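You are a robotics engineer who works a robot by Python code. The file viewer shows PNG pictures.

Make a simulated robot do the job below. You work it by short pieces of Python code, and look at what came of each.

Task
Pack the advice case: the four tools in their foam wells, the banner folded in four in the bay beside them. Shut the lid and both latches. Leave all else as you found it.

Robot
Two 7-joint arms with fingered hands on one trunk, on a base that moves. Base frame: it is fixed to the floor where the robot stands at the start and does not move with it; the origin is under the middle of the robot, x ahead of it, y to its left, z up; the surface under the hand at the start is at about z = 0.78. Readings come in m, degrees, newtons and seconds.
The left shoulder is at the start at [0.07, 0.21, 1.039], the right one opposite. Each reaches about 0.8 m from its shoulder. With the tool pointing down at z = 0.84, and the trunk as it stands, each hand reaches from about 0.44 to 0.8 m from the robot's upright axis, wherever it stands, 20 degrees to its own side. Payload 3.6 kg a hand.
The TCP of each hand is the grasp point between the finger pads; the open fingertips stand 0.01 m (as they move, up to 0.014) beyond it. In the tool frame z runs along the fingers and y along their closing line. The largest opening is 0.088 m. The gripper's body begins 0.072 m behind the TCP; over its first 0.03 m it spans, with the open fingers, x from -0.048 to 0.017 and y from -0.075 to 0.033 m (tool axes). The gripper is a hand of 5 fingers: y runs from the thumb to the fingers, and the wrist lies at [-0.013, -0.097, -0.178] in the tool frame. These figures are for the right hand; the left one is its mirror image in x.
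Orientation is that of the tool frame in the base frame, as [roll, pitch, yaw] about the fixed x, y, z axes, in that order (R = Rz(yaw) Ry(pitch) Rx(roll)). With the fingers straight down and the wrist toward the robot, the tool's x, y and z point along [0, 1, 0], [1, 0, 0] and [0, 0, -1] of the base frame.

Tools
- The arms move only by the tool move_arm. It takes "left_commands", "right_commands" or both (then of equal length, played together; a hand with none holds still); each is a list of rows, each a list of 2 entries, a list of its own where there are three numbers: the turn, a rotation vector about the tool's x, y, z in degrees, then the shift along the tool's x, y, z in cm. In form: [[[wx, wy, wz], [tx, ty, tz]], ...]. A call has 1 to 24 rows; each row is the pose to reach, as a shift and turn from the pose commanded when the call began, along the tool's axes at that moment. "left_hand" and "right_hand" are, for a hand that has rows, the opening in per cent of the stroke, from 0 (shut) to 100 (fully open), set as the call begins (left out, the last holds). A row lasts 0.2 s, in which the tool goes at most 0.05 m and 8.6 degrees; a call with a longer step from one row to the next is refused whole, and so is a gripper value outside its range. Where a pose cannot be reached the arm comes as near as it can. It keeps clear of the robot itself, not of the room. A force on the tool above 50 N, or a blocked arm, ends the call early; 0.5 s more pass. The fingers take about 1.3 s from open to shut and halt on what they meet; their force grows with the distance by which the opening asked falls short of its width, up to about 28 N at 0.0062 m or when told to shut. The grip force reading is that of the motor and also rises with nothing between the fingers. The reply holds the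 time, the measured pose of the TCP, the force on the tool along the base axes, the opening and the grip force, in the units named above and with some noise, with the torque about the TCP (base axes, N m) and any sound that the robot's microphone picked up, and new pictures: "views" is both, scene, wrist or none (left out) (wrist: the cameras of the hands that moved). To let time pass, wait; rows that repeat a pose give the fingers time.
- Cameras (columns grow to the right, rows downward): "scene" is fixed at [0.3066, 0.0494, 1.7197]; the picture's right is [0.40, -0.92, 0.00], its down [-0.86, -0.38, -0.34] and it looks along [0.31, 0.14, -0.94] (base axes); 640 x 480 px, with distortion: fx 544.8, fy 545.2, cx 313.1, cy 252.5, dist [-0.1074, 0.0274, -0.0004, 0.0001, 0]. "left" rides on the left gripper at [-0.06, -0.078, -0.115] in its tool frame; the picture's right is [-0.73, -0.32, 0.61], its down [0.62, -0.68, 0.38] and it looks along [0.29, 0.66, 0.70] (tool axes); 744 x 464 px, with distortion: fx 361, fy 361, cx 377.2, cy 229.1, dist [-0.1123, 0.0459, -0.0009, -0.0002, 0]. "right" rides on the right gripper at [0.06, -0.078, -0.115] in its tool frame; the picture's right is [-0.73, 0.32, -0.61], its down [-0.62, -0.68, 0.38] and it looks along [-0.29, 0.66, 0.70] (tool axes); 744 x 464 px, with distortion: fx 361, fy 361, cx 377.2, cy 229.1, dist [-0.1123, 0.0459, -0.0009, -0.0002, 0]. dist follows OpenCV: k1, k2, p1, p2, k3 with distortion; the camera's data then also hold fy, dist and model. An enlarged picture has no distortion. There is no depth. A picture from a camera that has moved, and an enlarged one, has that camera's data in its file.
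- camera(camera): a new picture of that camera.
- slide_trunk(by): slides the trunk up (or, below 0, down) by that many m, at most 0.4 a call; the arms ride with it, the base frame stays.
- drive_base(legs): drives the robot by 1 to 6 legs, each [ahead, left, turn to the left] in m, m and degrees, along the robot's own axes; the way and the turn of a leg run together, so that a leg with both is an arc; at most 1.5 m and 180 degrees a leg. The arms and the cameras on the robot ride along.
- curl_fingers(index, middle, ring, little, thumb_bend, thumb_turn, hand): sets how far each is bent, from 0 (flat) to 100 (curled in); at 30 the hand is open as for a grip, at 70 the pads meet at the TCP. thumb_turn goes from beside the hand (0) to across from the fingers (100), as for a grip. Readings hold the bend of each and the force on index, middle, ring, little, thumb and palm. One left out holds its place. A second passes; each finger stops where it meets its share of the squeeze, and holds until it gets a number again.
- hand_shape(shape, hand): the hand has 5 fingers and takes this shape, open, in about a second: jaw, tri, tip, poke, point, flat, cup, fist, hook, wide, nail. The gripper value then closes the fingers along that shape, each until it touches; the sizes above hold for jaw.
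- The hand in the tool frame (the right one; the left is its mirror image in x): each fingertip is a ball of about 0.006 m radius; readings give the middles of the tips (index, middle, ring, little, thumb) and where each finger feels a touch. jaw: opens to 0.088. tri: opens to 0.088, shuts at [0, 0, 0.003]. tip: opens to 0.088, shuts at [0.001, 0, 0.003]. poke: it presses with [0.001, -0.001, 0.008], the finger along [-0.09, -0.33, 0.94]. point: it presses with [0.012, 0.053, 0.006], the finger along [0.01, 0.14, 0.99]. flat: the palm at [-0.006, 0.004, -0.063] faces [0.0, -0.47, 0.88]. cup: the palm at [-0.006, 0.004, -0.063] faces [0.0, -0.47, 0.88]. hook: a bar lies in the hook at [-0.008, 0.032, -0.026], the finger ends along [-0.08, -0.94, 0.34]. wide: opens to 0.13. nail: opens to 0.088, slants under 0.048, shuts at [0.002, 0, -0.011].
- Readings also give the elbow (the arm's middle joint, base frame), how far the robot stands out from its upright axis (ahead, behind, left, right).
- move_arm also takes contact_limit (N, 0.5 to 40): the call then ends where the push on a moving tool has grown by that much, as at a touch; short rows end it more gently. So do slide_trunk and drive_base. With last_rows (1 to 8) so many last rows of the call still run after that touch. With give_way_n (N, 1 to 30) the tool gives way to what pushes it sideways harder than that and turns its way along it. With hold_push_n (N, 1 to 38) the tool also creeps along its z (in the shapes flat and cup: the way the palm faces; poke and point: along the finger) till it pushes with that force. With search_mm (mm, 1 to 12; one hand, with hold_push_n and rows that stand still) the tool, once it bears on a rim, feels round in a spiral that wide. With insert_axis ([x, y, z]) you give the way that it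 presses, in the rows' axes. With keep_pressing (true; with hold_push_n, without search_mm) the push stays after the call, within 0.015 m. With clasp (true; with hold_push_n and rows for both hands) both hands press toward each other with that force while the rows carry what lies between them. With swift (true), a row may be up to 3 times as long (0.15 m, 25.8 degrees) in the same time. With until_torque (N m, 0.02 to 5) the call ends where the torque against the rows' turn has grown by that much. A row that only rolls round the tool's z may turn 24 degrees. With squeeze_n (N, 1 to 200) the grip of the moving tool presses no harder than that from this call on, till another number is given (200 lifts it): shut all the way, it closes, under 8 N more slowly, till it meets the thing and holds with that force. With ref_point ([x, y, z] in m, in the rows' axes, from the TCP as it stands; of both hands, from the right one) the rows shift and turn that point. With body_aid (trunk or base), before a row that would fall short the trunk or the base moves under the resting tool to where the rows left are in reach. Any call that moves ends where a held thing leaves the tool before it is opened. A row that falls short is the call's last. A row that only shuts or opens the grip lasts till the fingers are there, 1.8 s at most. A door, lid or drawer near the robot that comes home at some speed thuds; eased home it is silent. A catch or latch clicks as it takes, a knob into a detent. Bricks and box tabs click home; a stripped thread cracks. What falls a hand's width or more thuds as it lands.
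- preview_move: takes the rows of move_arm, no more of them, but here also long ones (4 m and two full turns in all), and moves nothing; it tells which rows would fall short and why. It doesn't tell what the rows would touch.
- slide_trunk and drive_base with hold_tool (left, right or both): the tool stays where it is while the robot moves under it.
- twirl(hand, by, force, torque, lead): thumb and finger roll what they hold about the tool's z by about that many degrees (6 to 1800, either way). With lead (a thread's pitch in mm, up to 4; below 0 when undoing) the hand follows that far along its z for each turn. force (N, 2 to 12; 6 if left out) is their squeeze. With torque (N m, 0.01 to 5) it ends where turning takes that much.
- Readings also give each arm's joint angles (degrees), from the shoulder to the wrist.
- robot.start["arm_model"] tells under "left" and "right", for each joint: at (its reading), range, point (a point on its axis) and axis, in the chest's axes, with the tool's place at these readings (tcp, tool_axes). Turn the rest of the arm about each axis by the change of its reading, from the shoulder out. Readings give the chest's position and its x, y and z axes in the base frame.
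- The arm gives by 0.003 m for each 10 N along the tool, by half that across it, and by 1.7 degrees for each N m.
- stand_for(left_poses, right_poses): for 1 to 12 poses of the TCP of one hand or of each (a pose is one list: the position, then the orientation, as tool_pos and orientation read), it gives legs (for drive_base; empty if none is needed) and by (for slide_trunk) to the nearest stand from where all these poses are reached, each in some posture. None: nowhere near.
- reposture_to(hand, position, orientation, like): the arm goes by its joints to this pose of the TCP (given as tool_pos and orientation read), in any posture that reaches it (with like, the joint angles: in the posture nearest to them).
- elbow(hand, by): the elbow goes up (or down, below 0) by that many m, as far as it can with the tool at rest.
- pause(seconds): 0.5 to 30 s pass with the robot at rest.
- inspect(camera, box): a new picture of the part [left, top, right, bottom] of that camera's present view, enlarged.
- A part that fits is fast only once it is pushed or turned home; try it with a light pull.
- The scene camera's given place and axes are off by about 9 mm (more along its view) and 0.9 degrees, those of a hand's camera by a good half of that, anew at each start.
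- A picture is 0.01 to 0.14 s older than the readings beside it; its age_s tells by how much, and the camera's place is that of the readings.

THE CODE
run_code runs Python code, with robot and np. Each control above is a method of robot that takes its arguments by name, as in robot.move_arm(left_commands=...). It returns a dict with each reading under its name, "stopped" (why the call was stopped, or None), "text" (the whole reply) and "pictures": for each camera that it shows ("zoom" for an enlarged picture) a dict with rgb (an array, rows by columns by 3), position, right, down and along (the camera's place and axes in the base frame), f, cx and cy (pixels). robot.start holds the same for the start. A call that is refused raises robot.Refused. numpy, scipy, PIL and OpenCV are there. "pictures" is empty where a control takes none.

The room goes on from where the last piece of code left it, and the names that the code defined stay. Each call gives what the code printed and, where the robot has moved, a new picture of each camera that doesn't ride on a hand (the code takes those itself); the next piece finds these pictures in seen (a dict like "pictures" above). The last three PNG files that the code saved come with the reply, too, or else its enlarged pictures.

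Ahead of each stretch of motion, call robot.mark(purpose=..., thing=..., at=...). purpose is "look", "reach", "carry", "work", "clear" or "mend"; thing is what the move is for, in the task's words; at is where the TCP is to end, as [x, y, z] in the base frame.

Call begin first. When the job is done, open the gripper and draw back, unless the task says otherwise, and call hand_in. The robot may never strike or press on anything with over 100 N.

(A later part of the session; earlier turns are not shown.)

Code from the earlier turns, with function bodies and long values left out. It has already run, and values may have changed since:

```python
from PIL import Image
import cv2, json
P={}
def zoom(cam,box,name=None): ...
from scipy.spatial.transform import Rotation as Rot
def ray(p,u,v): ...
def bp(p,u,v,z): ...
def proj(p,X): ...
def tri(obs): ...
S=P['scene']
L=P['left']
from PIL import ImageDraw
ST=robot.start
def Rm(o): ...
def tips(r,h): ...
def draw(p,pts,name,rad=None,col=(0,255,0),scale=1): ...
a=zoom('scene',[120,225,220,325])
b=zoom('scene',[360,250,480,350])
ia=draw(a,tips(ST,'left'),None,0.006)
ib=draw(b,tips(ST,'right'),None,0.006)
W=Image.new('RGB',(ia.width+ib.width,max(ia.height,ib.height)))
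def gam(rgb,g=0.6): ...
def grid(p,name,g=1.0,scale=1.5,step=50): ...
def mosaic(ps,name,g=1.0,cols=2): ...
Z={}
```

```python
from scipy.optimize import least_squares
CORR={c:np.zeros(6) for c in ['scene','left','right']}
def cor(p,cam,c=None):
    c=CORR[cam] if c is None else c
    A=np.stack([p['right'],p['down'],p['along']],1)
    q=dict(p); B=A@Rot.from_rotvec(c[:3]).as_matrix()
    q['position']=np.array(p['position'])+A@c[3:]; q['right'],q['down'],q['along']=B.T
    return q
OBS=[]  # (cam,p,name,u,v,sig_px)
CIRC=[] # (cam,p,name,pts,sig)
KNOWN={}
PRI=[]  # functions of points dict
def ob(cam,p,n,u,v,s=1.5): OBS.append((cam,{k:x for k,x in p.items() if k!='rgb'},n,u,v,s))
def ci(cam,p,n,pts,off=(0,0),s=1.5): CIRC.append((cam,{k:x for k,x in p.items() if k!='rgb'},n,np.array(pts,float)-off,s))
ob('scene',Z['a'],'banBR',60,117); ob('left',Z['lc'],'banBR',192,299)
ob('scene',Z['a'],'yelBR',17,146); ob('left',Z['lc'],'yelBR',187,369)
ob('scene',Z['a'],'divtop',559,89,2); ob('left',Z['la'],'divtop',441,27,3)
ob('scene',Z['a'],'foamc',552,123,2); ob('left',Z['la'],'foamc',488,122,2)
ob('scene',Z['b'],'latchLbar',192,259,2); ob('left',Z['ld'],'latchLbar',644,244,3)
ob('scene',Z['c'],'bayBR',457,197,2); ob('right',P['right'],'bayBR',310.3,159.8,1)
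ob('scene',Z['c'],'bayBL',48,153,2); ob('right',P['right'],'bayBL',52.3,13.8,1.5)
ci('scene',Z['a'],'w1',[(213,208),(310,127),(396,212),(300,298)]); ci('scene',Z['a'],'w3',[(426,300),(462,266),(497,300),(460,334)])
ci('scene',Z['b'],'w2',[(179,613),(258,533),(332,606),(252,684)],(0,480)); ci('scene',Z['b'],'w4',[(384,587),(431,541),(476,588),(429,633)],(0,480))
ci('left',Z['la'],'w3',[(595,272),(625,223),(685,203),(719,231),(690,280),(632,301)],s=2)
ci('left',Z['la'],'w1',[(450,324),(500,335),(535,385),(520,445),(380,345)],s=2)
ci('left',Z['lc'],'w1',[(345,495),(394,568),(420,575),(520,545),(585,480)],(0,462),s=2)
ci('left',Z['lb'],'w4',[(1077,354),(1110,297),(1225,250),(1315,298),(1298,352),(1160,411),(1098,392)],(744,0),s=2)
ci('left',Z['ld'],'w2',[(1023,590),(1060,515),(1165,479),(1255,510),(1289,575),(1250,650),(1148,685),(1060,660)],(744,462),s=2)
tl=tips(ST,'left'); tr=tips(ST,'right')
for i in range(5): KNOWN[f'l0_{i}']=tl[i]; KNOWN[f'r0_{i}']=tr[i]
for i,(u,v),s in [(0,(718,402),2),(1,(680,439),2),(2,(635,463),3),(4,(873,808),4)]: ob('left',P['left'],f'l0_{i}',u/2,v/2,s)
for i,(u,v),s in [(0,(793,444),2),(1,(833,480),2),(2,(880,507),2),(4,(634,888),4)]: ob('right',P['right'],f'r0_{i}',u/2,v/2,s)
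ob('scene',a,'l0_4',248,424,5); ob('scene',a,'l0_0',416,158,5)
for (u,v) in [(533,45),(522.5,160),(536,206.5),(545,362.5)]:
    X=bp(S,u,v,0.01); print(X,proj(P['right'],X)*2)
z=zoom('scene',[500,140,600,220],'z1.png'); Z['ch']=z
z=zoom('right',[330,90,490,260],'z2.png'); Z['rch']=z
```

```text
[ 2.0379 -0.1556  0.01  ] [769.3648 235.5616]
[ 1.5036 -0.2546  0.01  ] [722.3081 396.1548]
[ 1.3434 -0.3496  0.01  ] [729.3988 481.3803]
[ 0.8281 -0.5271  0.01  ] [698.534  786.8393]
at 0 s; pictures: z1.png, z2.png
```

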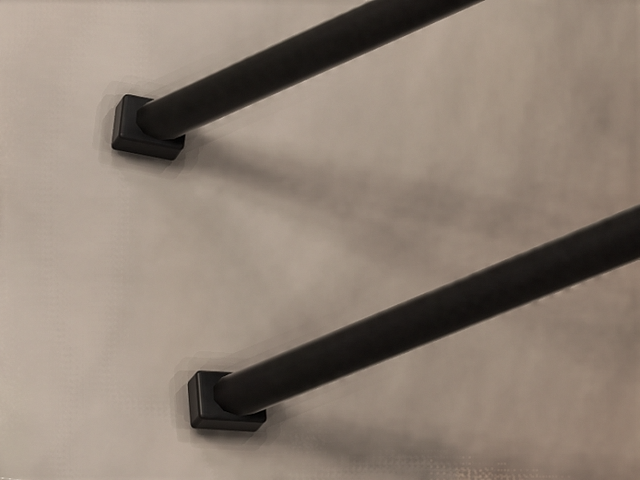

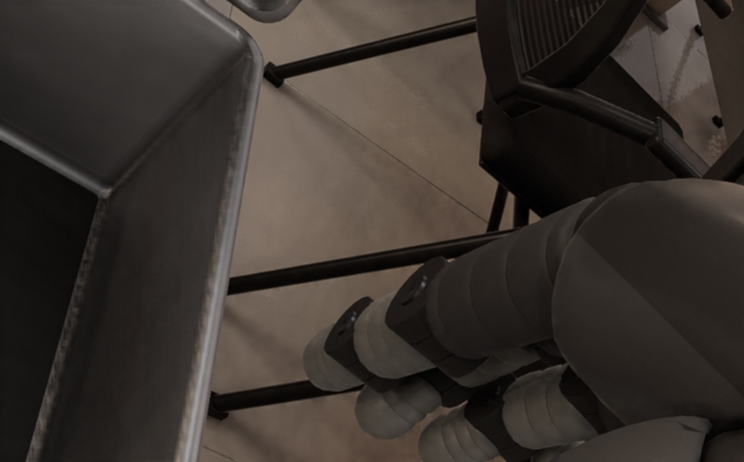

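```python
ob('scene',S,'foot1',532.7,44.5,1); ob('right',Z['rch'],'foot1',275,74,3)
ob('scene',Z['ch'],'foot3',228,398,4); ob('right',Z['rch'],'foot3',217,406,4)
PRI.append(lambda X:[(X['foot1'][2]-0.012)/0.005,(X['foot3'][2]-0.012)/0.005,(X['banBR'][2]-0.782)/0.004,(X['yelBR'][2]-X['banBR'][2])/0.002,(X['bayBR'][2]-X['bayBL'][2])/0.001]+[(X[w][2]-X['foamc'][2])/0.0005 for w in ['w1','w2','w3','w4']])
PT={}; RAD={}
def solve(verbose=True):
    names=sorted({o[2] for o in OBS if o[2] not in KNOWN}); cn=sorted({c[2] for c in CIRC})
    x0=[np.concatenate([CORR[c] for c in CORR])]
    for n in names:
        if n not in PT:
            oo=[(cor(o[1],o[0]),o[3],o[4]) for o in OBS if o[2]==n]
            PT[n]=tri(oo)[0] if len(oo)>1 else bp(*oo[0],0.8)
        x0.append(PT[n])
    for n in cn:
        if n not in PT:
            c=[c for c in CIRC if c[2]==n][0]; PT[n]=bp(cor(c[1],c[0]),*c[3].mean(0),0.80); RAD[n]=0.025
        x0.append(np.r_[PT[n],RAD[n]])
    x0=np.concatenate(x0)
    def unpack(x):
        C={c:x[6*i:6*i+6] for i,c in enumerate(CORR)}; k=18; X=dict(KNOWN); R={}
        for n in names: X[n]=x[k:k+3];k+=3
        for n in cn: X[n]=x[k:k+3];R[n]=x[k+3];k+=4
        return C,X,R
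    def res(x,lab=False):
        C,X,R=unpack(x); r=[];lb=[]
        for c in C:
            sr,st=(np.radians(0.8),0.008) if c=='scene' else (np.radians(0.45),0.004)
            r+=list(C[c][:3]/sr)+list(C[c][3:]/st); lb+=[c]*6
        for cam,p,n,u,v,s in OBS:
            r+=list((proj(cor(p,cam,C[cam]),X[n])-[u,v])/s); lb+=[cam+':'+n]*2
        for cam,p,n,pts,s in CIRC:
            q=cor(p,cam,C[cam])
            for u,v in pts:
                Y=bp(q,u,v,X[n][2]); d=Y[:2]-X[n][:2]; e=np.linalg.norm(d)-R[n]
                r.append(e*p['f']/np.linalg.norm(Y-q['position'])/s); lb.append(cam+':'+n)
        for f in PRI:
            t=f(X); r+=list(t); lb+=['pri']*len(t)
        return (np.array(r),lb) if lab else np.array(r)
    s=least_squares(res,x0,x_scale=0.01,loss='soft_l1',f_scale=2)
    C,X,R=unpack(s.x)
    for c in C: CORR[c]=C[c].copy()
    for n in names+cn: PT[n]=X[n].copy()
    RAD.update(R)
    if verbose:
        r,lb=res(s.x,True); print('rms',np.sqrt((r**2).mean()),[(l,round(e,1)) for l,e in zip(lb,r) if abs(e)>2])
        for c in C: print(c,np.degrees(C[c][:3]),C[c][3:]*1000)
        cov=np.linalg.inv(s.jac.T@s.jac); sd=np.sqrt(np.diag(cov)); _,SX,_=unpack(sd)
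        for n in names+cn: print(n,PT[n],round(RAD.get(n,0),4),'sd',SX[n]*1000)
solve()
```

```text
rms 0.5080203704761219 [('left:w1', np.float64(-2.3))]
scene [ 0.1573 -1.0984  0.3552] [-4.3742 -6.2351  5.342 ]
left [-0.5038  0.1296  0.164 ] [-0.7181  4.4075  0.0825]
right [0.3593 0.2607 0.0109] [ 0.4714 -3.8035  7.3233]
banBR [0.5903 0.4448 0.7775] 0 sd [2.1783 1.7928 2.7084]
bayBL [0.6646 0.2137 0.789 ] 0 sd [2.6234 1.6636 3.7532]
bayBR [0.7185 0.0321 0.7889] 0 sd [3.5996 1.4833 3.7652]
divtop [0.668  0.2197 0.8483] 0 sd [2.3154 1.2149 2.5663]
foamc [0.6661 0.2212 0.8121] 0 sd [2.24   1.2677 2.2532]
foot1 [ 2.0175 -0.1093  0.0117] 0 sd [15.3968  7.9396  4.9498]
foot3 [ 1.3295 -0.3043  0.0118] 0 sd [8.999  6.5447 4.9561]
latchLbar [0.3871 0.261  0.8416] 0 sd [1.1235 1.0908 3.2157]
yelBR [0.569  0.4573 0.7762] 0 sd [2.1667 1.9352 2.8978]
w1 [0.5827 0.3076 0.8122] 0.041 sd [1.7008 0.9987 2.2312]
w2 [0.4516 0.2683 0.8122] 0.0332 sd [1.1704 0.9552 2.285 ]
w3 [0.5725 0.2256 0.812 ] 0.0158 sd [1.6442 0.9858 2.2803]
w4 [0.49   0.2031 0.812 ] 0.0201 sd [1.3296 1.0182 2.279 ]
at 0 s; pictures: none, as the robot has not moved
```

```python
TH=np.radians(16.5); RT=Rot.from_euler('z',TH).as_matrix()
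def T(X): return np.array(X)@RT      # base->table
def B(U): return np.array(U)@RT.T    # table->base
Sc=cor(S,'scene')
for n,(u,v) in dict(tab_fr=(432,447),tab_front_l=(20,390),tab_bl=(20,77),tab_left=(0,122),tab_back_r=(205,88),tab_r2=(444,215),ban_br=(194,219),ban_fr=(153,388),ban_bl=(0,198),odd=(0,402)).items():
    print(n,T(bp(Sc,u,v,0.778)))
for n in PT: print(n,T(PT[n]))
print('case top corners')
for k,(u,v) in [('a',(187,33)),('b',(76,225)),('c',(503,120))]:
    print([T(bp(cor(Z[k],'scene'),u,v,z)) for z in (0.85,0.86)])
print(T(tri([(cor(Z['a'],'scene'),187,33),(cor(Z['la'],'left'),92,443)])[0]), T(tri([(cor(Z['b'],'scene'),78,225),(cor(Z['ld'],'left'),468,380)])[0]))
for z in (1.05,1.08,1.1,1.12): print('lid',T(bp(Sc,205,68,z)),T(bp(Sc,474,92,z)))
print('base front',T(bp(Sc,275,468,0.2)),T(bp(Sc,275,468,0.3)))
Z['bell']=zoom('scene',[100,125,180,185]); Z['ink']=zoom('scene',[35,95,115,155]); Z['odd']=zoom('scene',[0,370,80,430]); Z['lidtop']=zoom('scene',[190,30,490,130])
mosaic([Z['bell'],Z['ink'],Z['odd'],Z['lidtop']],'z1.png',0.8)
```

```text
tab_fr [ 0.3379 -0.2096  0.778 ]
tab_front_l [0.3358 0.5069 0.778 ]
tab_bl [0.9841 0.7222 0.778 ]
tab_left [0.8664 0.7277 0.778 ]
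tab_back_r [0.9902 0.2995 0.778 ]
tab_r2 [ 0.756  -0.2081  0.778 ]
ban_br [0.6924 0.2602 0.778 ]
ban_fr [0.374  0.2693 0.778 ]
ban_bl [0.6928 0.665  0.778 ]
odd [0.31  0.538 0.778]
banBR [0.6923 0.2588 0.7775]
bayBL [0.6979 0.0161 0.789 ]
bayBR [ 0.698  -0.1733  0.7889]
divtop [0.7029 0.0209 0.8483]
foamc [0.7015 0.0229 0.8121]
foot1 [ 1.9033 -0.6778  0.0117]
foot3 [ 1.1883 -0.6694  0.0118]
latchLbar [0.4453 0.1404 0.8416]
yelBR [0.6754 0.2769 0.7762]
w1 [0.6461 0.1294 0.8122]
w2 [0.5092 0.1289 0.8122]
w3 [0.613  0.0538 0.812 ]
w4 [0.5275 0.0556 0.812 ]
case top corners
[array([0.7098, 0.1881, 0.85  ]), array([0.7052, 0.1856, 0.86  ])]
[array([0.452 , 0.1883, 0.85  ]), array([0.4504, 0.1857, 0.86  ])]
[array([ 0.7113, -0.1818,  0.85  ]), array([ 0.7067, -0.1801,  0.86  ])]
[0.7048 0.185  0.8606] [0.4501 0.1848 0.8606]
lid [0.8311 0.2104 1.05  ] [ 0.8331 -0.1951  1.05  ]
lid [0.8079 0.1994 1.08  ] [ 0.8098 -0.1879  1.08  ]
lid [0.7924 0.1921 1.1   ] [ 0.7943 -0.183   1.1   ]
lid [0.7769 0.1847 1.12  ] [ 0.7788 -0.1782  1.12  ]
base front [0.2487 0.0891 0.2   ] [0.2531 0.081  0.3   ]
at 0 s; pictures: z1.png
```

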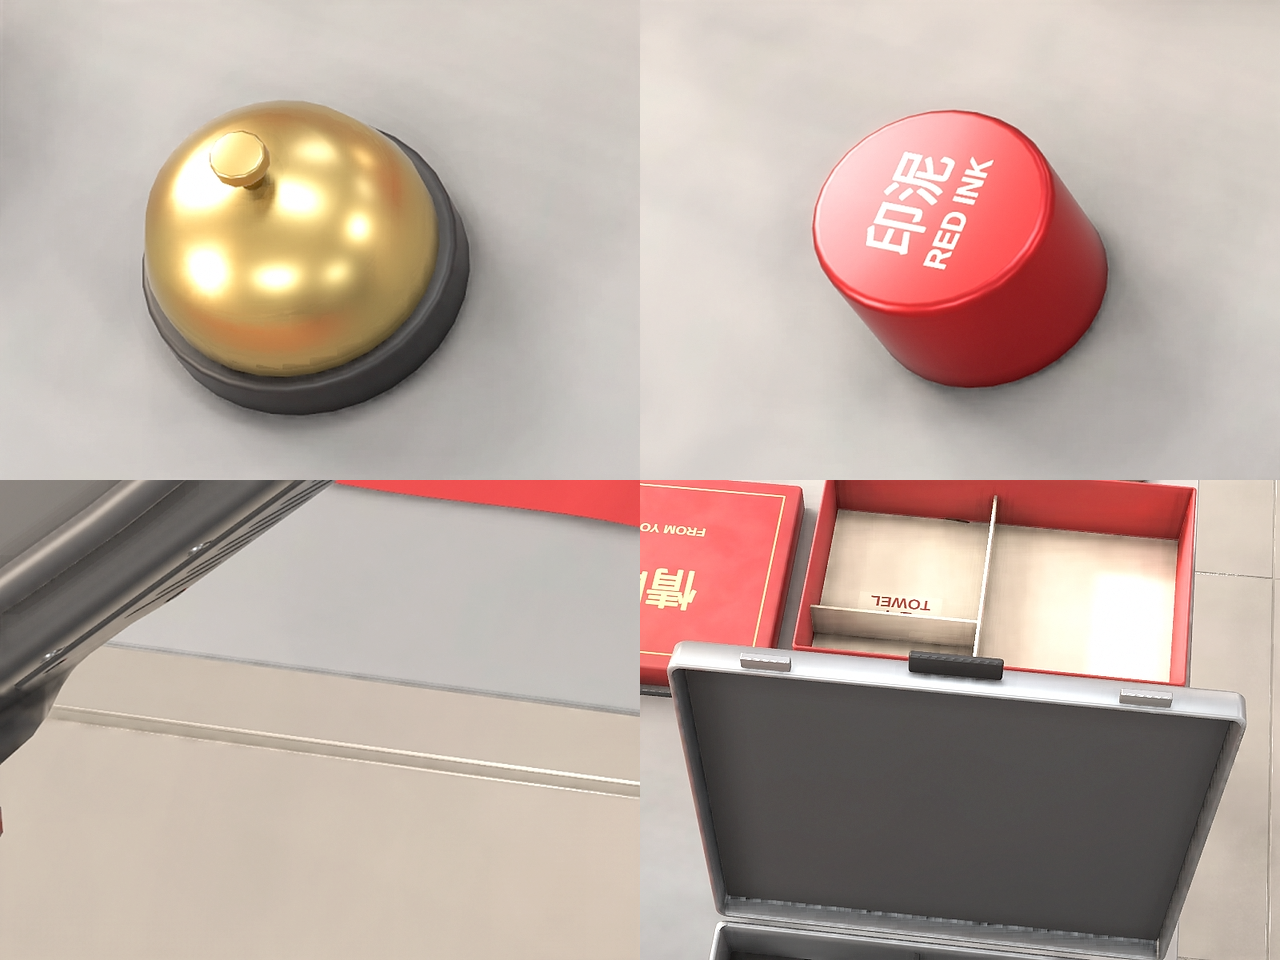

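```python
def fitc(p,pts,z):
    Y=np.array([bp(p,u,v,z)[:2] for u,v in pts]); A=np.c_[2*Y,np.ones(len(Y))]; s=np.linalg.lstsq(A,(Y**2).sum(1),rcond=None)[0]
    r=np.sqrt(s[2]+s[0]**2+s[1]**2); return np.r_[s[:2],z],r,np.abs(np.linalg.norm(Y-s[:2],axis=1)-r).max()
q=cor(Z['bell'],'scene')
c,r,e=fitc(q,[(470,258),(455,315),(405,375),(300,414),(220,398),(170,355),(455,205)],0.778); print('bell base',T(c),r,e); BELL=c
for z in (0.83,0.835,0.84,0.845): print(T(bp(q,238,155,z)))
q=cor(Z['ink'],'scene')
c,r,e=fitc(q,[(468,268),(455,312),(400,365),(330,387),(270,372),(462,238)],0.778); print('ink base',T(c),r,e); INK=c
for z in (0.82,0.825,0.83,0.835):
    c,r,e=fitc(q,[(173,230),(215,150),(310,110),(380,130),(414,190),(370,270),(275,308),(200,288)],z); print(T(c),r,e)
for z in (0,0.2,0.45,0.6,0.8): print(z,T(bp(Sc,0,448,z)),T(bp(Sc,42,479,z)),T(bp(Sc,0,412,z)))
zoom('scene',[0,390,120,480],'z1.png'); zoom('scene',[200,420,360,480],'z2.png')
```

```text
bell base [0.8081 0.3999 0.778 ] 0.04091005956450732 0.00035102164119162754
[0.8111 0.4015 0.83  ]
[0.8083 0.3991 0.835 ]
[0.8055 0.3966 0.84  ]
[0.8027 0.3942 0.845 ]
ink base [0.8625 0.5467 0.778 ] 0.0330880198485801 0.00037511356690886344
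[0.858  0.5411 0.82  ] 0.03101776381199665 0.0009011721037836713
[0.855  0.5379 0.825 ] 0.030844826966566076 0.0008961476970661547
[0.852  0.5346 0.83  ] 0.03067189012114355 0.0008911232903362869
[0.8489 0.5314 0.835 ] 0.030498953275696444 0.0008860988836309446
0 [0.1685 0.9709 0.    ] [0.1019 0.8094 0.    ] [0.2754 1.0031 0.    ]
0.2 [0.1856 0.8538 0.2   ] [0.1267 0.7111 0.2   ] [0.28   0.8823 0.2   ]
0.45 [0.2069 0.7074 0.45  ] [0.1578 0.5882 0.45  ] [0.2858 0.7312 0.45  ]
0.6 [0.2197 0.6196 0.6   ] [0.1764 0.5145 0.6   ] [0.2893 0.6405 0.6   ]
0.8 [0.2368 0.5024 0.8   ] [0.2012 0.4162 0.8   ] [0.2939 0.5197 0.8   ]
at 0 s; pictures: z1.png, z2.png
```

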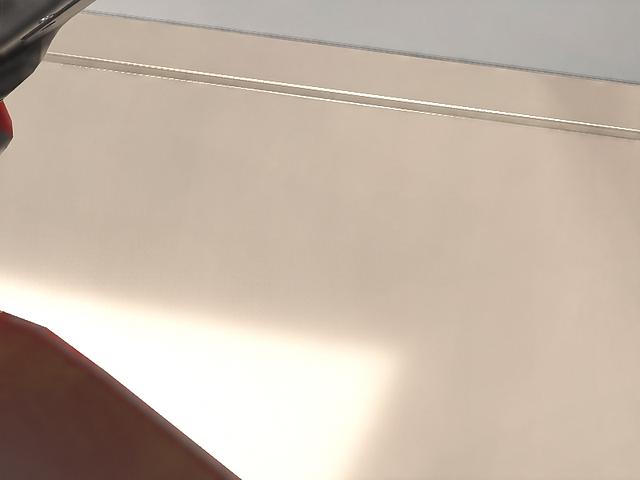

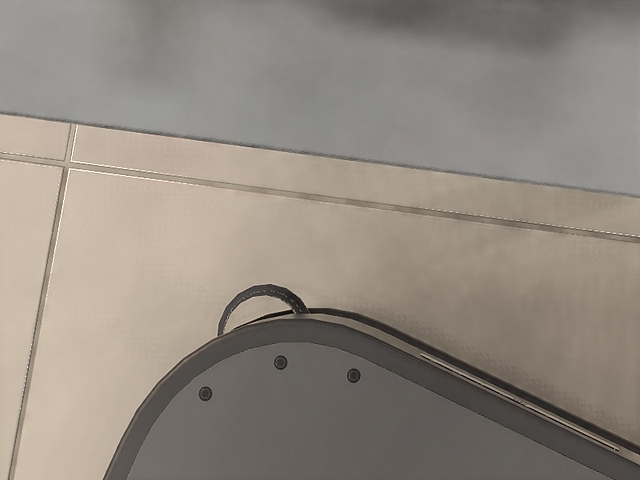

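```python
print(proj(Sc,[ST['left_elbow'],[0.083,0.36,1.03]]))
def ortho(p,z,u0=0.3,u1=1.05,v0=-0.25,v1=0.8,res=0.001):
    us=np.arange(u1,u0,-res); vs=np.arange(v1,v0,-res)
    V,U=np.meshgrid(vs,us); X=B(np.stack([U,V,np.full_like(U,z)],-1).reshape(-1,3))
    c=(X-p['position']); dz=c@p['along']; rr=np.hypot(c@p['right'],c@p['down'])/np.maximum(dz,1e-6)
    uv=proj(p,X); uv[(dz<=0)|(rr>1.6)]=-10; uv=uv.reshape(len(us),len(vs),2).astype(np.float32)
    return cv2.remap(p['rgb'],uv[...,0],uv[...,1],cv2.INTER_CUBIC)
def orthoim(p,z,u0=0.3,u1=1.05,v0=-0.25,v1=0.8,res=0.001,g=0.8,step=0.1):
    im=Image.fromarray(gam(ortho(p,z,u0,u1,v0,v1,res),g)); d=ImageDraw.Draw(im,'RGBA')
    for u in np.arange(np.ceil(u0/step)*step,u1,step):
        y=(u1-u)/res; d.line([0,y,im.width,y],fill=(0,255,255,70)); d.text((2,y+1),f'{u:.2f}',fill=(0,255,255,255))
    for v in np.arange(np.ceil(v0/step)*step,v1,step):
        x=(v1-v)/res; d.line([x,0,x,im.height],fill=(0,255,255,70)); d.text((x+2,2),f'{v:.2f}',fill=(0,255,255,255))
    return im
orthoim(Sc,0.778).save('z1.png'); orthoim(cor(L,'left'),0.778).save('z2.png')
AM=ST['arm_model']
def fk(h,q):
    m=AM[h]; R=np.eye(3); t=np.zeros(3); pts=[]; axs=[]
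    for i in range(7):
        p=np.array(m['point'][i]); a=np.array(m['axis'][i]); a=a/np.linalg.norm(a)
        pts.append(R@p+t); axs.append(R@a)
        Ri=cv2.Rodrigues(a*np.radians(q[i]-m['at'][i]))[0]
        t=R@(p-Ri@p)+t; R=R@Ri
    return R@np.array(m['tcp'])+t, R@np.array(m['tool_axes']).T, np.array(pts), np.array(axs)
def ik(h,pos,Rg,q0,it=60,qpref=None):
    q=np.array(q0,float); rg=np.array(AM[h]['range']); lo=rg[:,0]+1.5; hi=rg[:,1]-1.5
    for k in range(it):
        p,R,pts,axs=fk(h,q)
        e=np.r_[pos-p,0.2*cv2.Rodrigues(Rg@R.T)[0].ravel()]
        if np.linalg.norm(e)<3e-4 and k>0: break
        J=np.r_[np.cross(axs,p-pts).T,0.2*axs.T]
        w=np.ones(7)
        for _ in range(3):
            Jw=J*w; dq=np.degrees(w*(Jw.T@np.linalg.solve(Jw@Jw.T+1e-4*np.eye(6),e)))
            bad=((q>=hi-1e-6)&(dq>0))|((q<=lo+1e-6)&(dq<0))
            if not bad.any(): break
            w[bad]=0
        s=np.abs(dq).max(); 
        if s>15: dq*=15/s
        q=np.clip(q+dq,lo,hi)
    return q,np.linalg.norm(e)
for h in ('left','right'):
    p,R,pts,axs=fk(h,ST[h+'_joint angles']); print(p+ST['chest position'],pts[3]+ST['chest position'],pts[5]+ST['chest position'])
    print(np.linalg.norm(pts[3]-pts[1]),np.linalg.norm(pts[5]-pts[3]),np.linalg.norm(p-pts[5]),R.T@(pts[5]-p),R.T@(pts[6]-p))
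```

```text
[[-62.1829 449.0397]
 [ 18.368  517.2692]]
[0.4326 0.3659 0.9271] [0.0961 0.5161 1.0066] [0.3351 0.3783 1.1046]
0.3081074359402006 0.29270867769849257 0.20284922414048617 [ 0.0126 -0.0969 -0.1778] [ 0.0126 -0.0639 -0.1338]
[ 0.567  -0.0173  0.9008] [ 0.3618 -0.3024  1.0715] [ 0.4695 -0.0303  1.0783]
0.3080865463550312 0.2926574788672266 0.20291954322695743 [-0.0126 -0.0969 -0.1779] [-0.0127 -0.0637 -0.1339]
at 0 s; pictures: z1.png, z2.png
```

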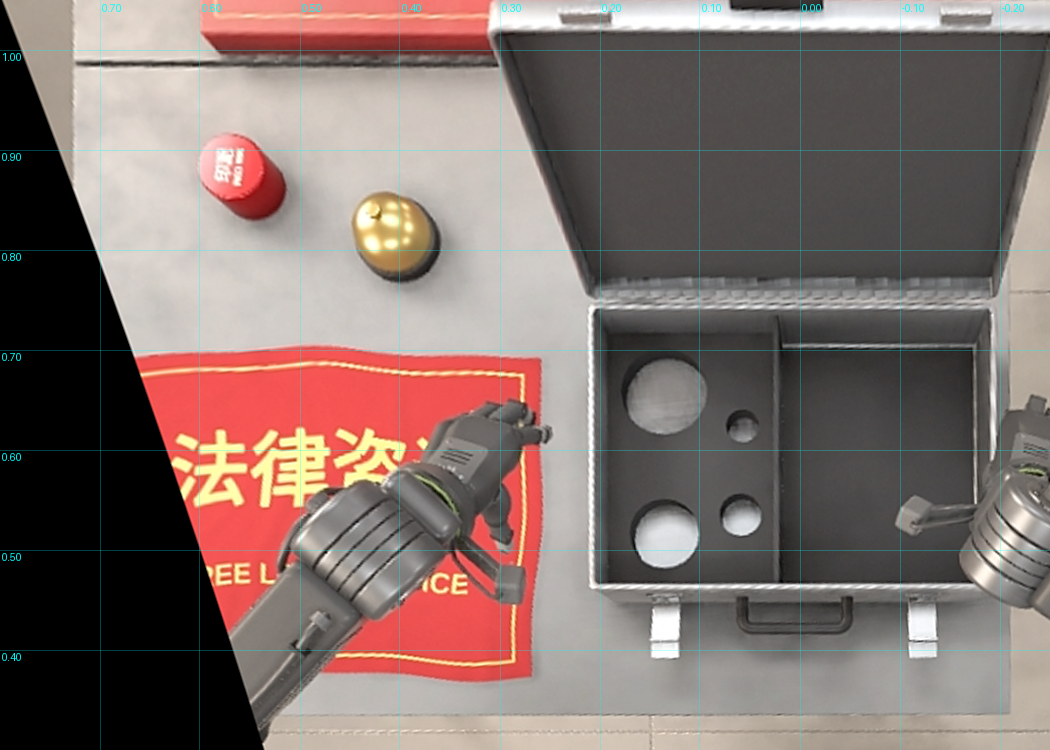

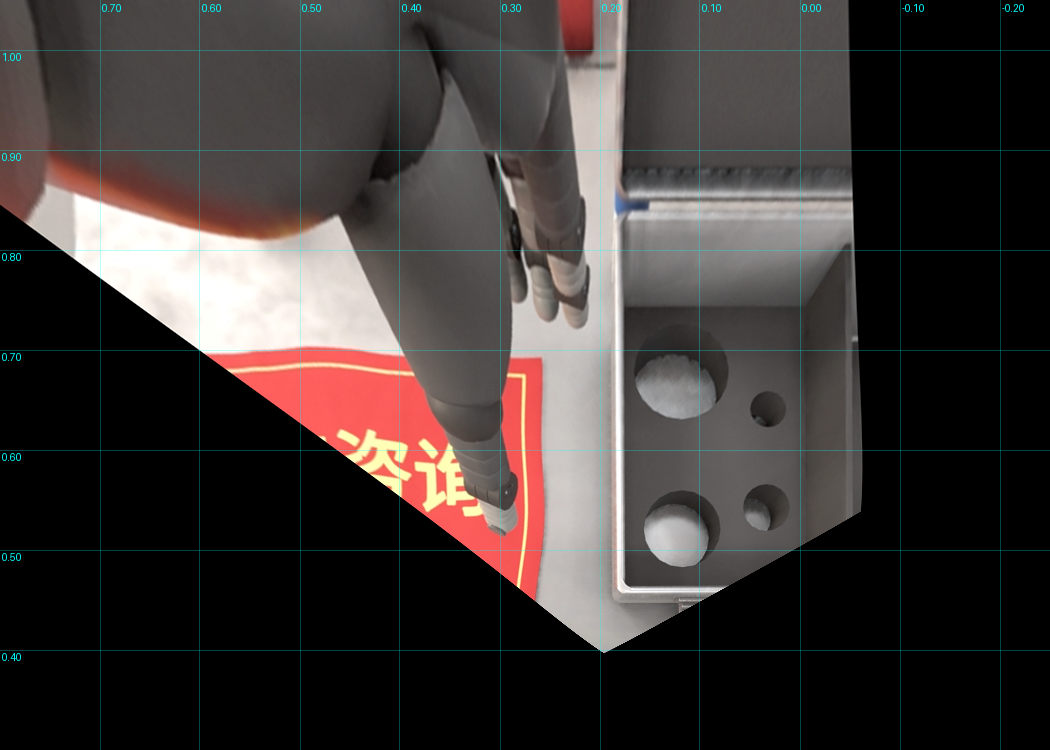

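```python
def circ(c,r,n=60): 
    t=np.linspace(0,2*np.pi,n); return np.array(c)+r*np.stack([np.cos(t),np.sin(t),0*t],1)
def lines(p,polys,name=None,g=0.8,scale=1,col=(0,255,0)):
    im=Image.fromarray(gam(p['rgb'],g))
    if scale!=1: im=im.resize((int(im.width*scale),int(im.height*scale)),Image.LANCZOS)
    d=ImageDraw.Draw(im)
    for pl in polys:
        uv=(proj(p,pl)+0.5)*scale-0.5; d.line([tuple(x) for x in uv],fill=col)
    if name: im.save(name)
    return im
def fitsil(p,groups,x0,model):
    def res(x):
        r=[]
        for (c,rad),pts in zip(model(x),groups):
            for u,v in pts:
                Y=bp(p,u,v,c[2]); r.append((np.linalg.norm(Y[:2]-c[:2])-rad)*1000)
        return r
    s=least_squares(res,x0,x_scale=0.01); return s.x,np.abs(s.fun).max()
q=cor(Z['ink'],'scene')
x,e=fitsil(q,[[(468,268),(455,312),(400,365),(330,387),(270,372),(462,238)],[(173,230),(215,150),(310,110),(380,130),(177,195),(260,118)]],[*INK[:2],0.031,0.04],lambda x:[(np.r_[x[:2],0.778],x[2]),(np.r_[x[:2],0.778+x[3]],x[2])]); print(T(np.r_[x[:2],0]),x,e)
INK=np.r_[x[:2],0.778]
i1=lines(q,[circ(INK,x[2]),circ(INK+[0,0,x[3]],x[2])])
q=cor(Z['bell'],'scene')
x,e=fitsil(q,[[(470,258),(455,315),(405,375),(300,414),(220,398),(455,205)],[(141,275),(150,315),(190,365),(300,390),(400,350),(452,255),(430,170),(385,128)]],[*BELL[:2],0.038,0.012],lambda x:[(np.r_[x[:2],0.778],x[2]),(np.r_[x[:2],0.778+x[3]],x[2])]); print(T(np.r_[x[:2],0]),x,e)
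BELL=np.r_[x[:2],0.778]
def sphere_sil(p,c,r):
    d=c-p['position']; D=np.linalg.norm(d); d=d/D; a=np.cross(d,[0,0,1]); a/=np.linalg.norm(a); b=np.cross(d,a); t=np.linspace(0,2*np.pi,60)
    return c-d*r*r/D+r*np.sqrt(1-(r/D)**2)*(np.outer(np.cos(t),a)+np.outer(np.sin(t),b))
i2=lines(q,[circ(BELL,x[2]),circ(BELL+[0,0,x[3]],x[2]),sphere_sil(q,BELL+[0,0,0.018],0.036),circ(BELL+[0,0,0.06],0.0065)])
mosaic([i1,i2],'z1.png')
```

```text
[0.8622 0.5463 0.    ] [0.6715 0.7686 0.0327 0.0327] 0.745851943209544
[0.8076 0.3991 0.    ] [0.6609 0.612  0.0402 0.0116] 0.764023576534649
at 0 s; pictures: z1.png
```

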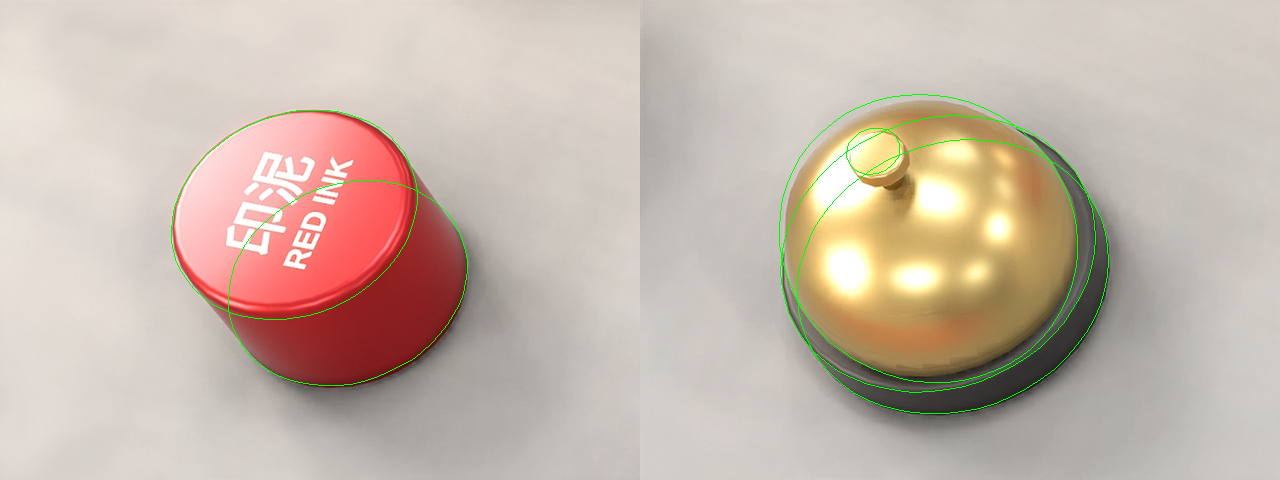

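```python
from scipy.spatial.transform import Slerp
R0=np.array([[0,1,0],[1,0,0],[0,0,-1.]]).T
def ori(yaw,tilt=0,side=0):
    # yaw in table frame; tilt: fingers swing toward tool +y (ahead); side: fingers swing to the left
    return Rot.from_euler('z',TH+np.radians(yaw)).as_matrix()@Rot.from_euler('y',-tilt,degrees=True).as_matrix()@Rot.from_euler('x',side,degrees=True).as_matrix()@R0
LAST=dict(ST)
def upd(r,show=True,hs=('left','right')):
    LAST.update({k:v for k,v in r.items() if k!='pictures'})
    if show:
        print('t',r.get('time'),'stopped',r.get('stopped'))
        for h in hs:
            if h+'_tool_pos' in r:
                R=RT.T@Rm(r[h+'_orientation'])
                print(' ',h,'T',T(r[h+'_tool_pos']),'y',R[:,1].round(2),'z',R[:,2].round(2),'F',T(r[h+'_force']).round(1),'w',r[h+'_grip_width'],'ff',r[h+'_finger forces'],'q',r[h+'_joint angles'])
        keys=set(ST.keys())
        ex=[l for l in r['text'].split('\n') if l.split(':')[0] not in keys]
        if ex: print('  ',ex)
    return r
def pose(h): return np.array(LAST[h+'_tool_pos']),Rm(LAST[h+'_orientation'])
def path(h,wps,n=None,vmax=0.04,wmax=7.5,smooth=0.25,ease=True,start=None):
    p0,Ra=pose(h) if start is None else start
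    ps=[p0]+[B(w[0]) for w in wps]; Rs=[Ra]
    for w in wps: Rs.append(Rs[-1] if w[1] is None else w[1])
    d=[max(np.linalg.norm(ps[i+1]-ps[i])/vmax,np.degrees(Rot.from_matrix(Rs[i].T@Rs[i+1]).magnitude())/wmax,1e-4) for i in range(len(wps))]
    s=np.r_[0,np.cumsum(d)]; tot=s[-1]
    if n is None: n=max(1,int(np.ceil(tot))+(1 if ease and tot>2 else 0))
    sl=Slerp(s,Rot.from_matrix(np.array(Rs))); ps=np.array(ps)
    wts=np.ones(n)
    if ease and n>3: wts[0]=0.55; wts[-1]=0.45
    ts=np.cumsum(wts)/wts.sum()*tot
    out=[]
    for t in ts:
        t=min(t,tot); hw=min(smooth*4,t,tot-t)
        tt=np.linspace(t-hw,t+hw,9)
        out.append((np.array([np.interp(tt,s,ps[:,k]).mean() for k in range(3)]),sl(t).as_matrix()))
    return out
def rows(h,pth):
    p0,Ra=pose(h)
    return [[list(map(float,np.degrees(Rot.from_matrix(Ra.T@R).as_rotvec()))),list(map(float,100*Ra.T@(p-p0)))] for p,R in pth]
def prev(h,wps,**k):
    r=robot.preview_move(**{h+'_commands':rows(h,path(h,wps,**k))}); print(r['text'])
PICS=[]
def mv(h,wps,grip=None,n=None,vmax=0.04,wmax=7.5,smooth=0.25,ease=True,hold=0,**k):
    pth=path(h,wps,n,vmax,wmax,smooth,ease); pth+= [pth[-1]]*hold
    a={h+'_commands':rows(h,pth)}
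    if grip is not None: a[h+'_hand']=float(grip)
    r=robot.move_arm(**a,**k); return upd(r,hs=(h,))
def snap(cam,name=None,g=0.8,scale=2):
    r=robot.camera(camera=cam); p=r['pictures'][cam]; PICS.append((cam,p))
    if name: grid(p,name,g,scale)
    return p
def mark(purpose,thing,at): robot.mark(purpose=purpose,thing=thing,at=[round(float(x),3) for x in B(at)])
prev('left',[([0.72,0.42,0.92],ori(-35,10))])
print(robot.preview_move(left_commands=rows('left',path('left',[([0.72,0.42,0.92],ori(-35,10))]))).keys())
```

```text
every row is in reach
left fingertips at the last pose, as now bent (base frame): [[0.614, 0.586, 0.928], [0.619, 0.599, 0.927], [0.623, 0.612, 0.93], [0.623, 0.626, 0.946], [0.522, 0.622, 0.912]]
dict_keys(['stopped', 'text', 'every row is in reach', 'left fingertips at the last pose, as now bent (base frame)', 'pictures'])
at 0 s; pictures: scene
```

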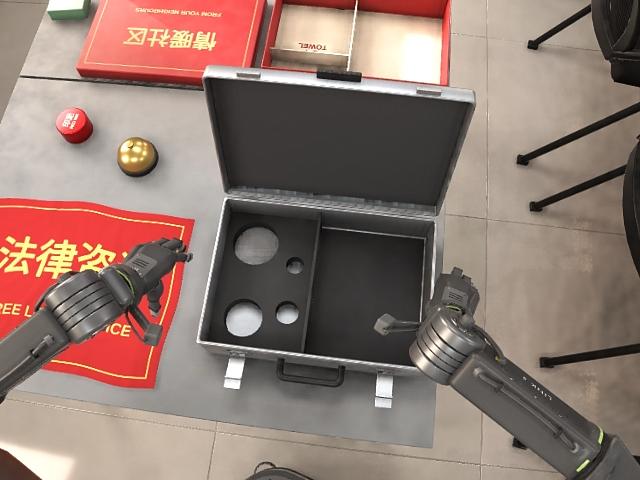

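```python
for u,yw,tl in [(0.78,-35,20),(0.76,-35,20),(0.76,-35,10),(0.74,-35,10)]:
    print(u,yw,tl,end=' '); r=robot.preview_move(left_commands=rows('left',path('left',[([u,0.41,0.90],ori(yw,tl))]))); print(r['text'].split('\n')[0])
```

```text
0.78 -35 20 left hand would fall short: row 8, 9 (row 8: the arm is stretched; short by 0.005 m and 0.0 degrees; no clear posture reaches the last pose from here; it does with the base 0.071 m ahead and 0.071 to the left; it does with the tool turned by [27.0, -9.0, 10.0] degrees about the base axes; with body_aid the robot looks for a place from which the rows are in reach)
0.76 -35 20 left hand would fall short: row 9 (row 9: the arm is stretched; short by 0.007 m and 1.0 degrees; no clear posture reaches the last pose from here; it does with the base 0.1 m ahead and 0.0 to the left; it does with the tool turned by [27.0, -9.0, 10.0] degrees about the base axes; with body_aid the robot looks for a place from which the rows are in reach)
0.76 -35 10 left hand would fall short: row 9 (row 9: the arm is stretched; short by 0.017 m and 1.0 degrees; no clear posture reaches the last pose from here; it does with the base 0.1 m ahead and 0.0 to the left; it does with the tool turned by [28.0, -9.0, 5.0] degrees about the base axes; with body_aid the robot looks for a place from which the rows are in reach)
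0.74 -35 10 every row is in reach
at 0 s; pictures: scene
```

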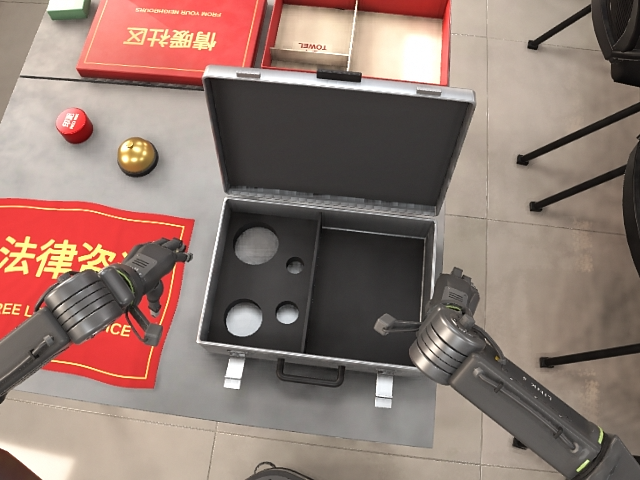

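```python
mark('reach','bell',[0.73,0.41,0.90])
r=upd(robot.hand_shape(shape='tri',hand='left'),hs=('left',)); print(r['left_fingertips'],r['left_bend'])
r=mv('left',[([0.73,0.41,0.90],ori(-35,10))])
L1=snap('left','z1.png'); ST1=dict(LAST)
```

```text
t 0.9 stopped None
  left T [0.5207 0.2278 0.9248] y [ 0.96 -0.29 -0.  ] z [-0. -0. -1.] F [0.8 0.3 0.4] w 0.0864 ff [0.1, 0.0, 0.0, 0.0, 0.0, 0.0] q [-1.9, 82.0, 20.2, 126.7, 73.4, -78.7, 34.4]
[[-0.0067, 0.0499, 0.0021], [0.0064, 0.0494, 0.0037], [0.0209, -0.0065, -0.0419], [0.0307, -0.0077, -0.0475], [-0.0001, -0.0499, 0.0012]] [31.0, 30.0, 92.0, 92.0, 30.0, 97.0]
t 3.5 stopped None
  left T [0.7295 0.4117 0.9   ] y [ 0.81 -0.56  0.17] z [ 0.14 -0.1  -0.99] F [ 1.  -0.6 -0.2] w 0.0864 ff [0.0, 0.1, 0.1, 0.0, 0.0, 0.0] q [73.2, 56.9, -27.1, 30.5, 80.8, -76.6, -56.0]
   ["left joints allow a turn about the tool's z of: [0.0, -90.0]"]
at 3 s; pictures: scene, z1.png
```

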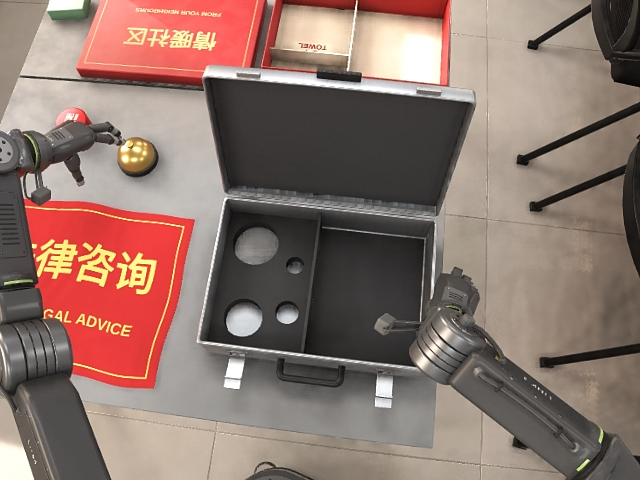

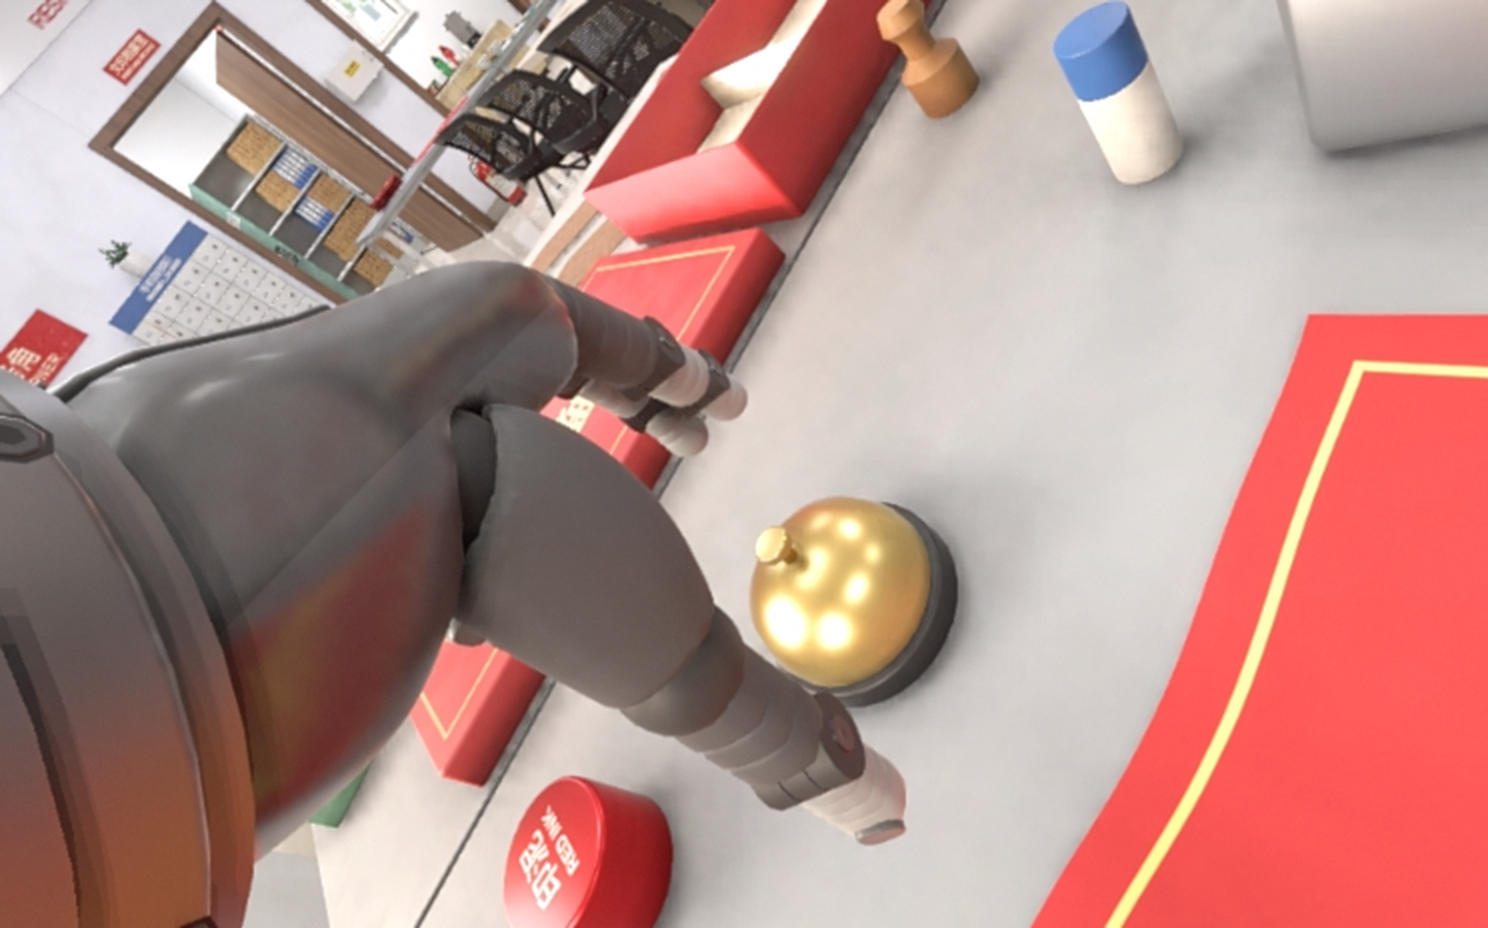

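```python
Z['l1a']=zoom('left',[420,0,620,124]); Z['l1b']=zoom('left',[600,0,744,200]); Z['l1c']=zoom('left',[340,235,520,365]); Z['l1d']=zoom('left',[220,370,380,464])
mosaic([Z['l1a'],Z['l1b'],Z['l1c'],Z['l1d']],'z1.png',0.9)
Z['s1']=zoom('scene',[40,110,160,200]); 
draw(cor(Z['s1'],'scene'),tips(ST1,'left'),'z2.png',0.006,scale=2)
```

```text
at 3 s; pictures: z1.png, z2.png
```

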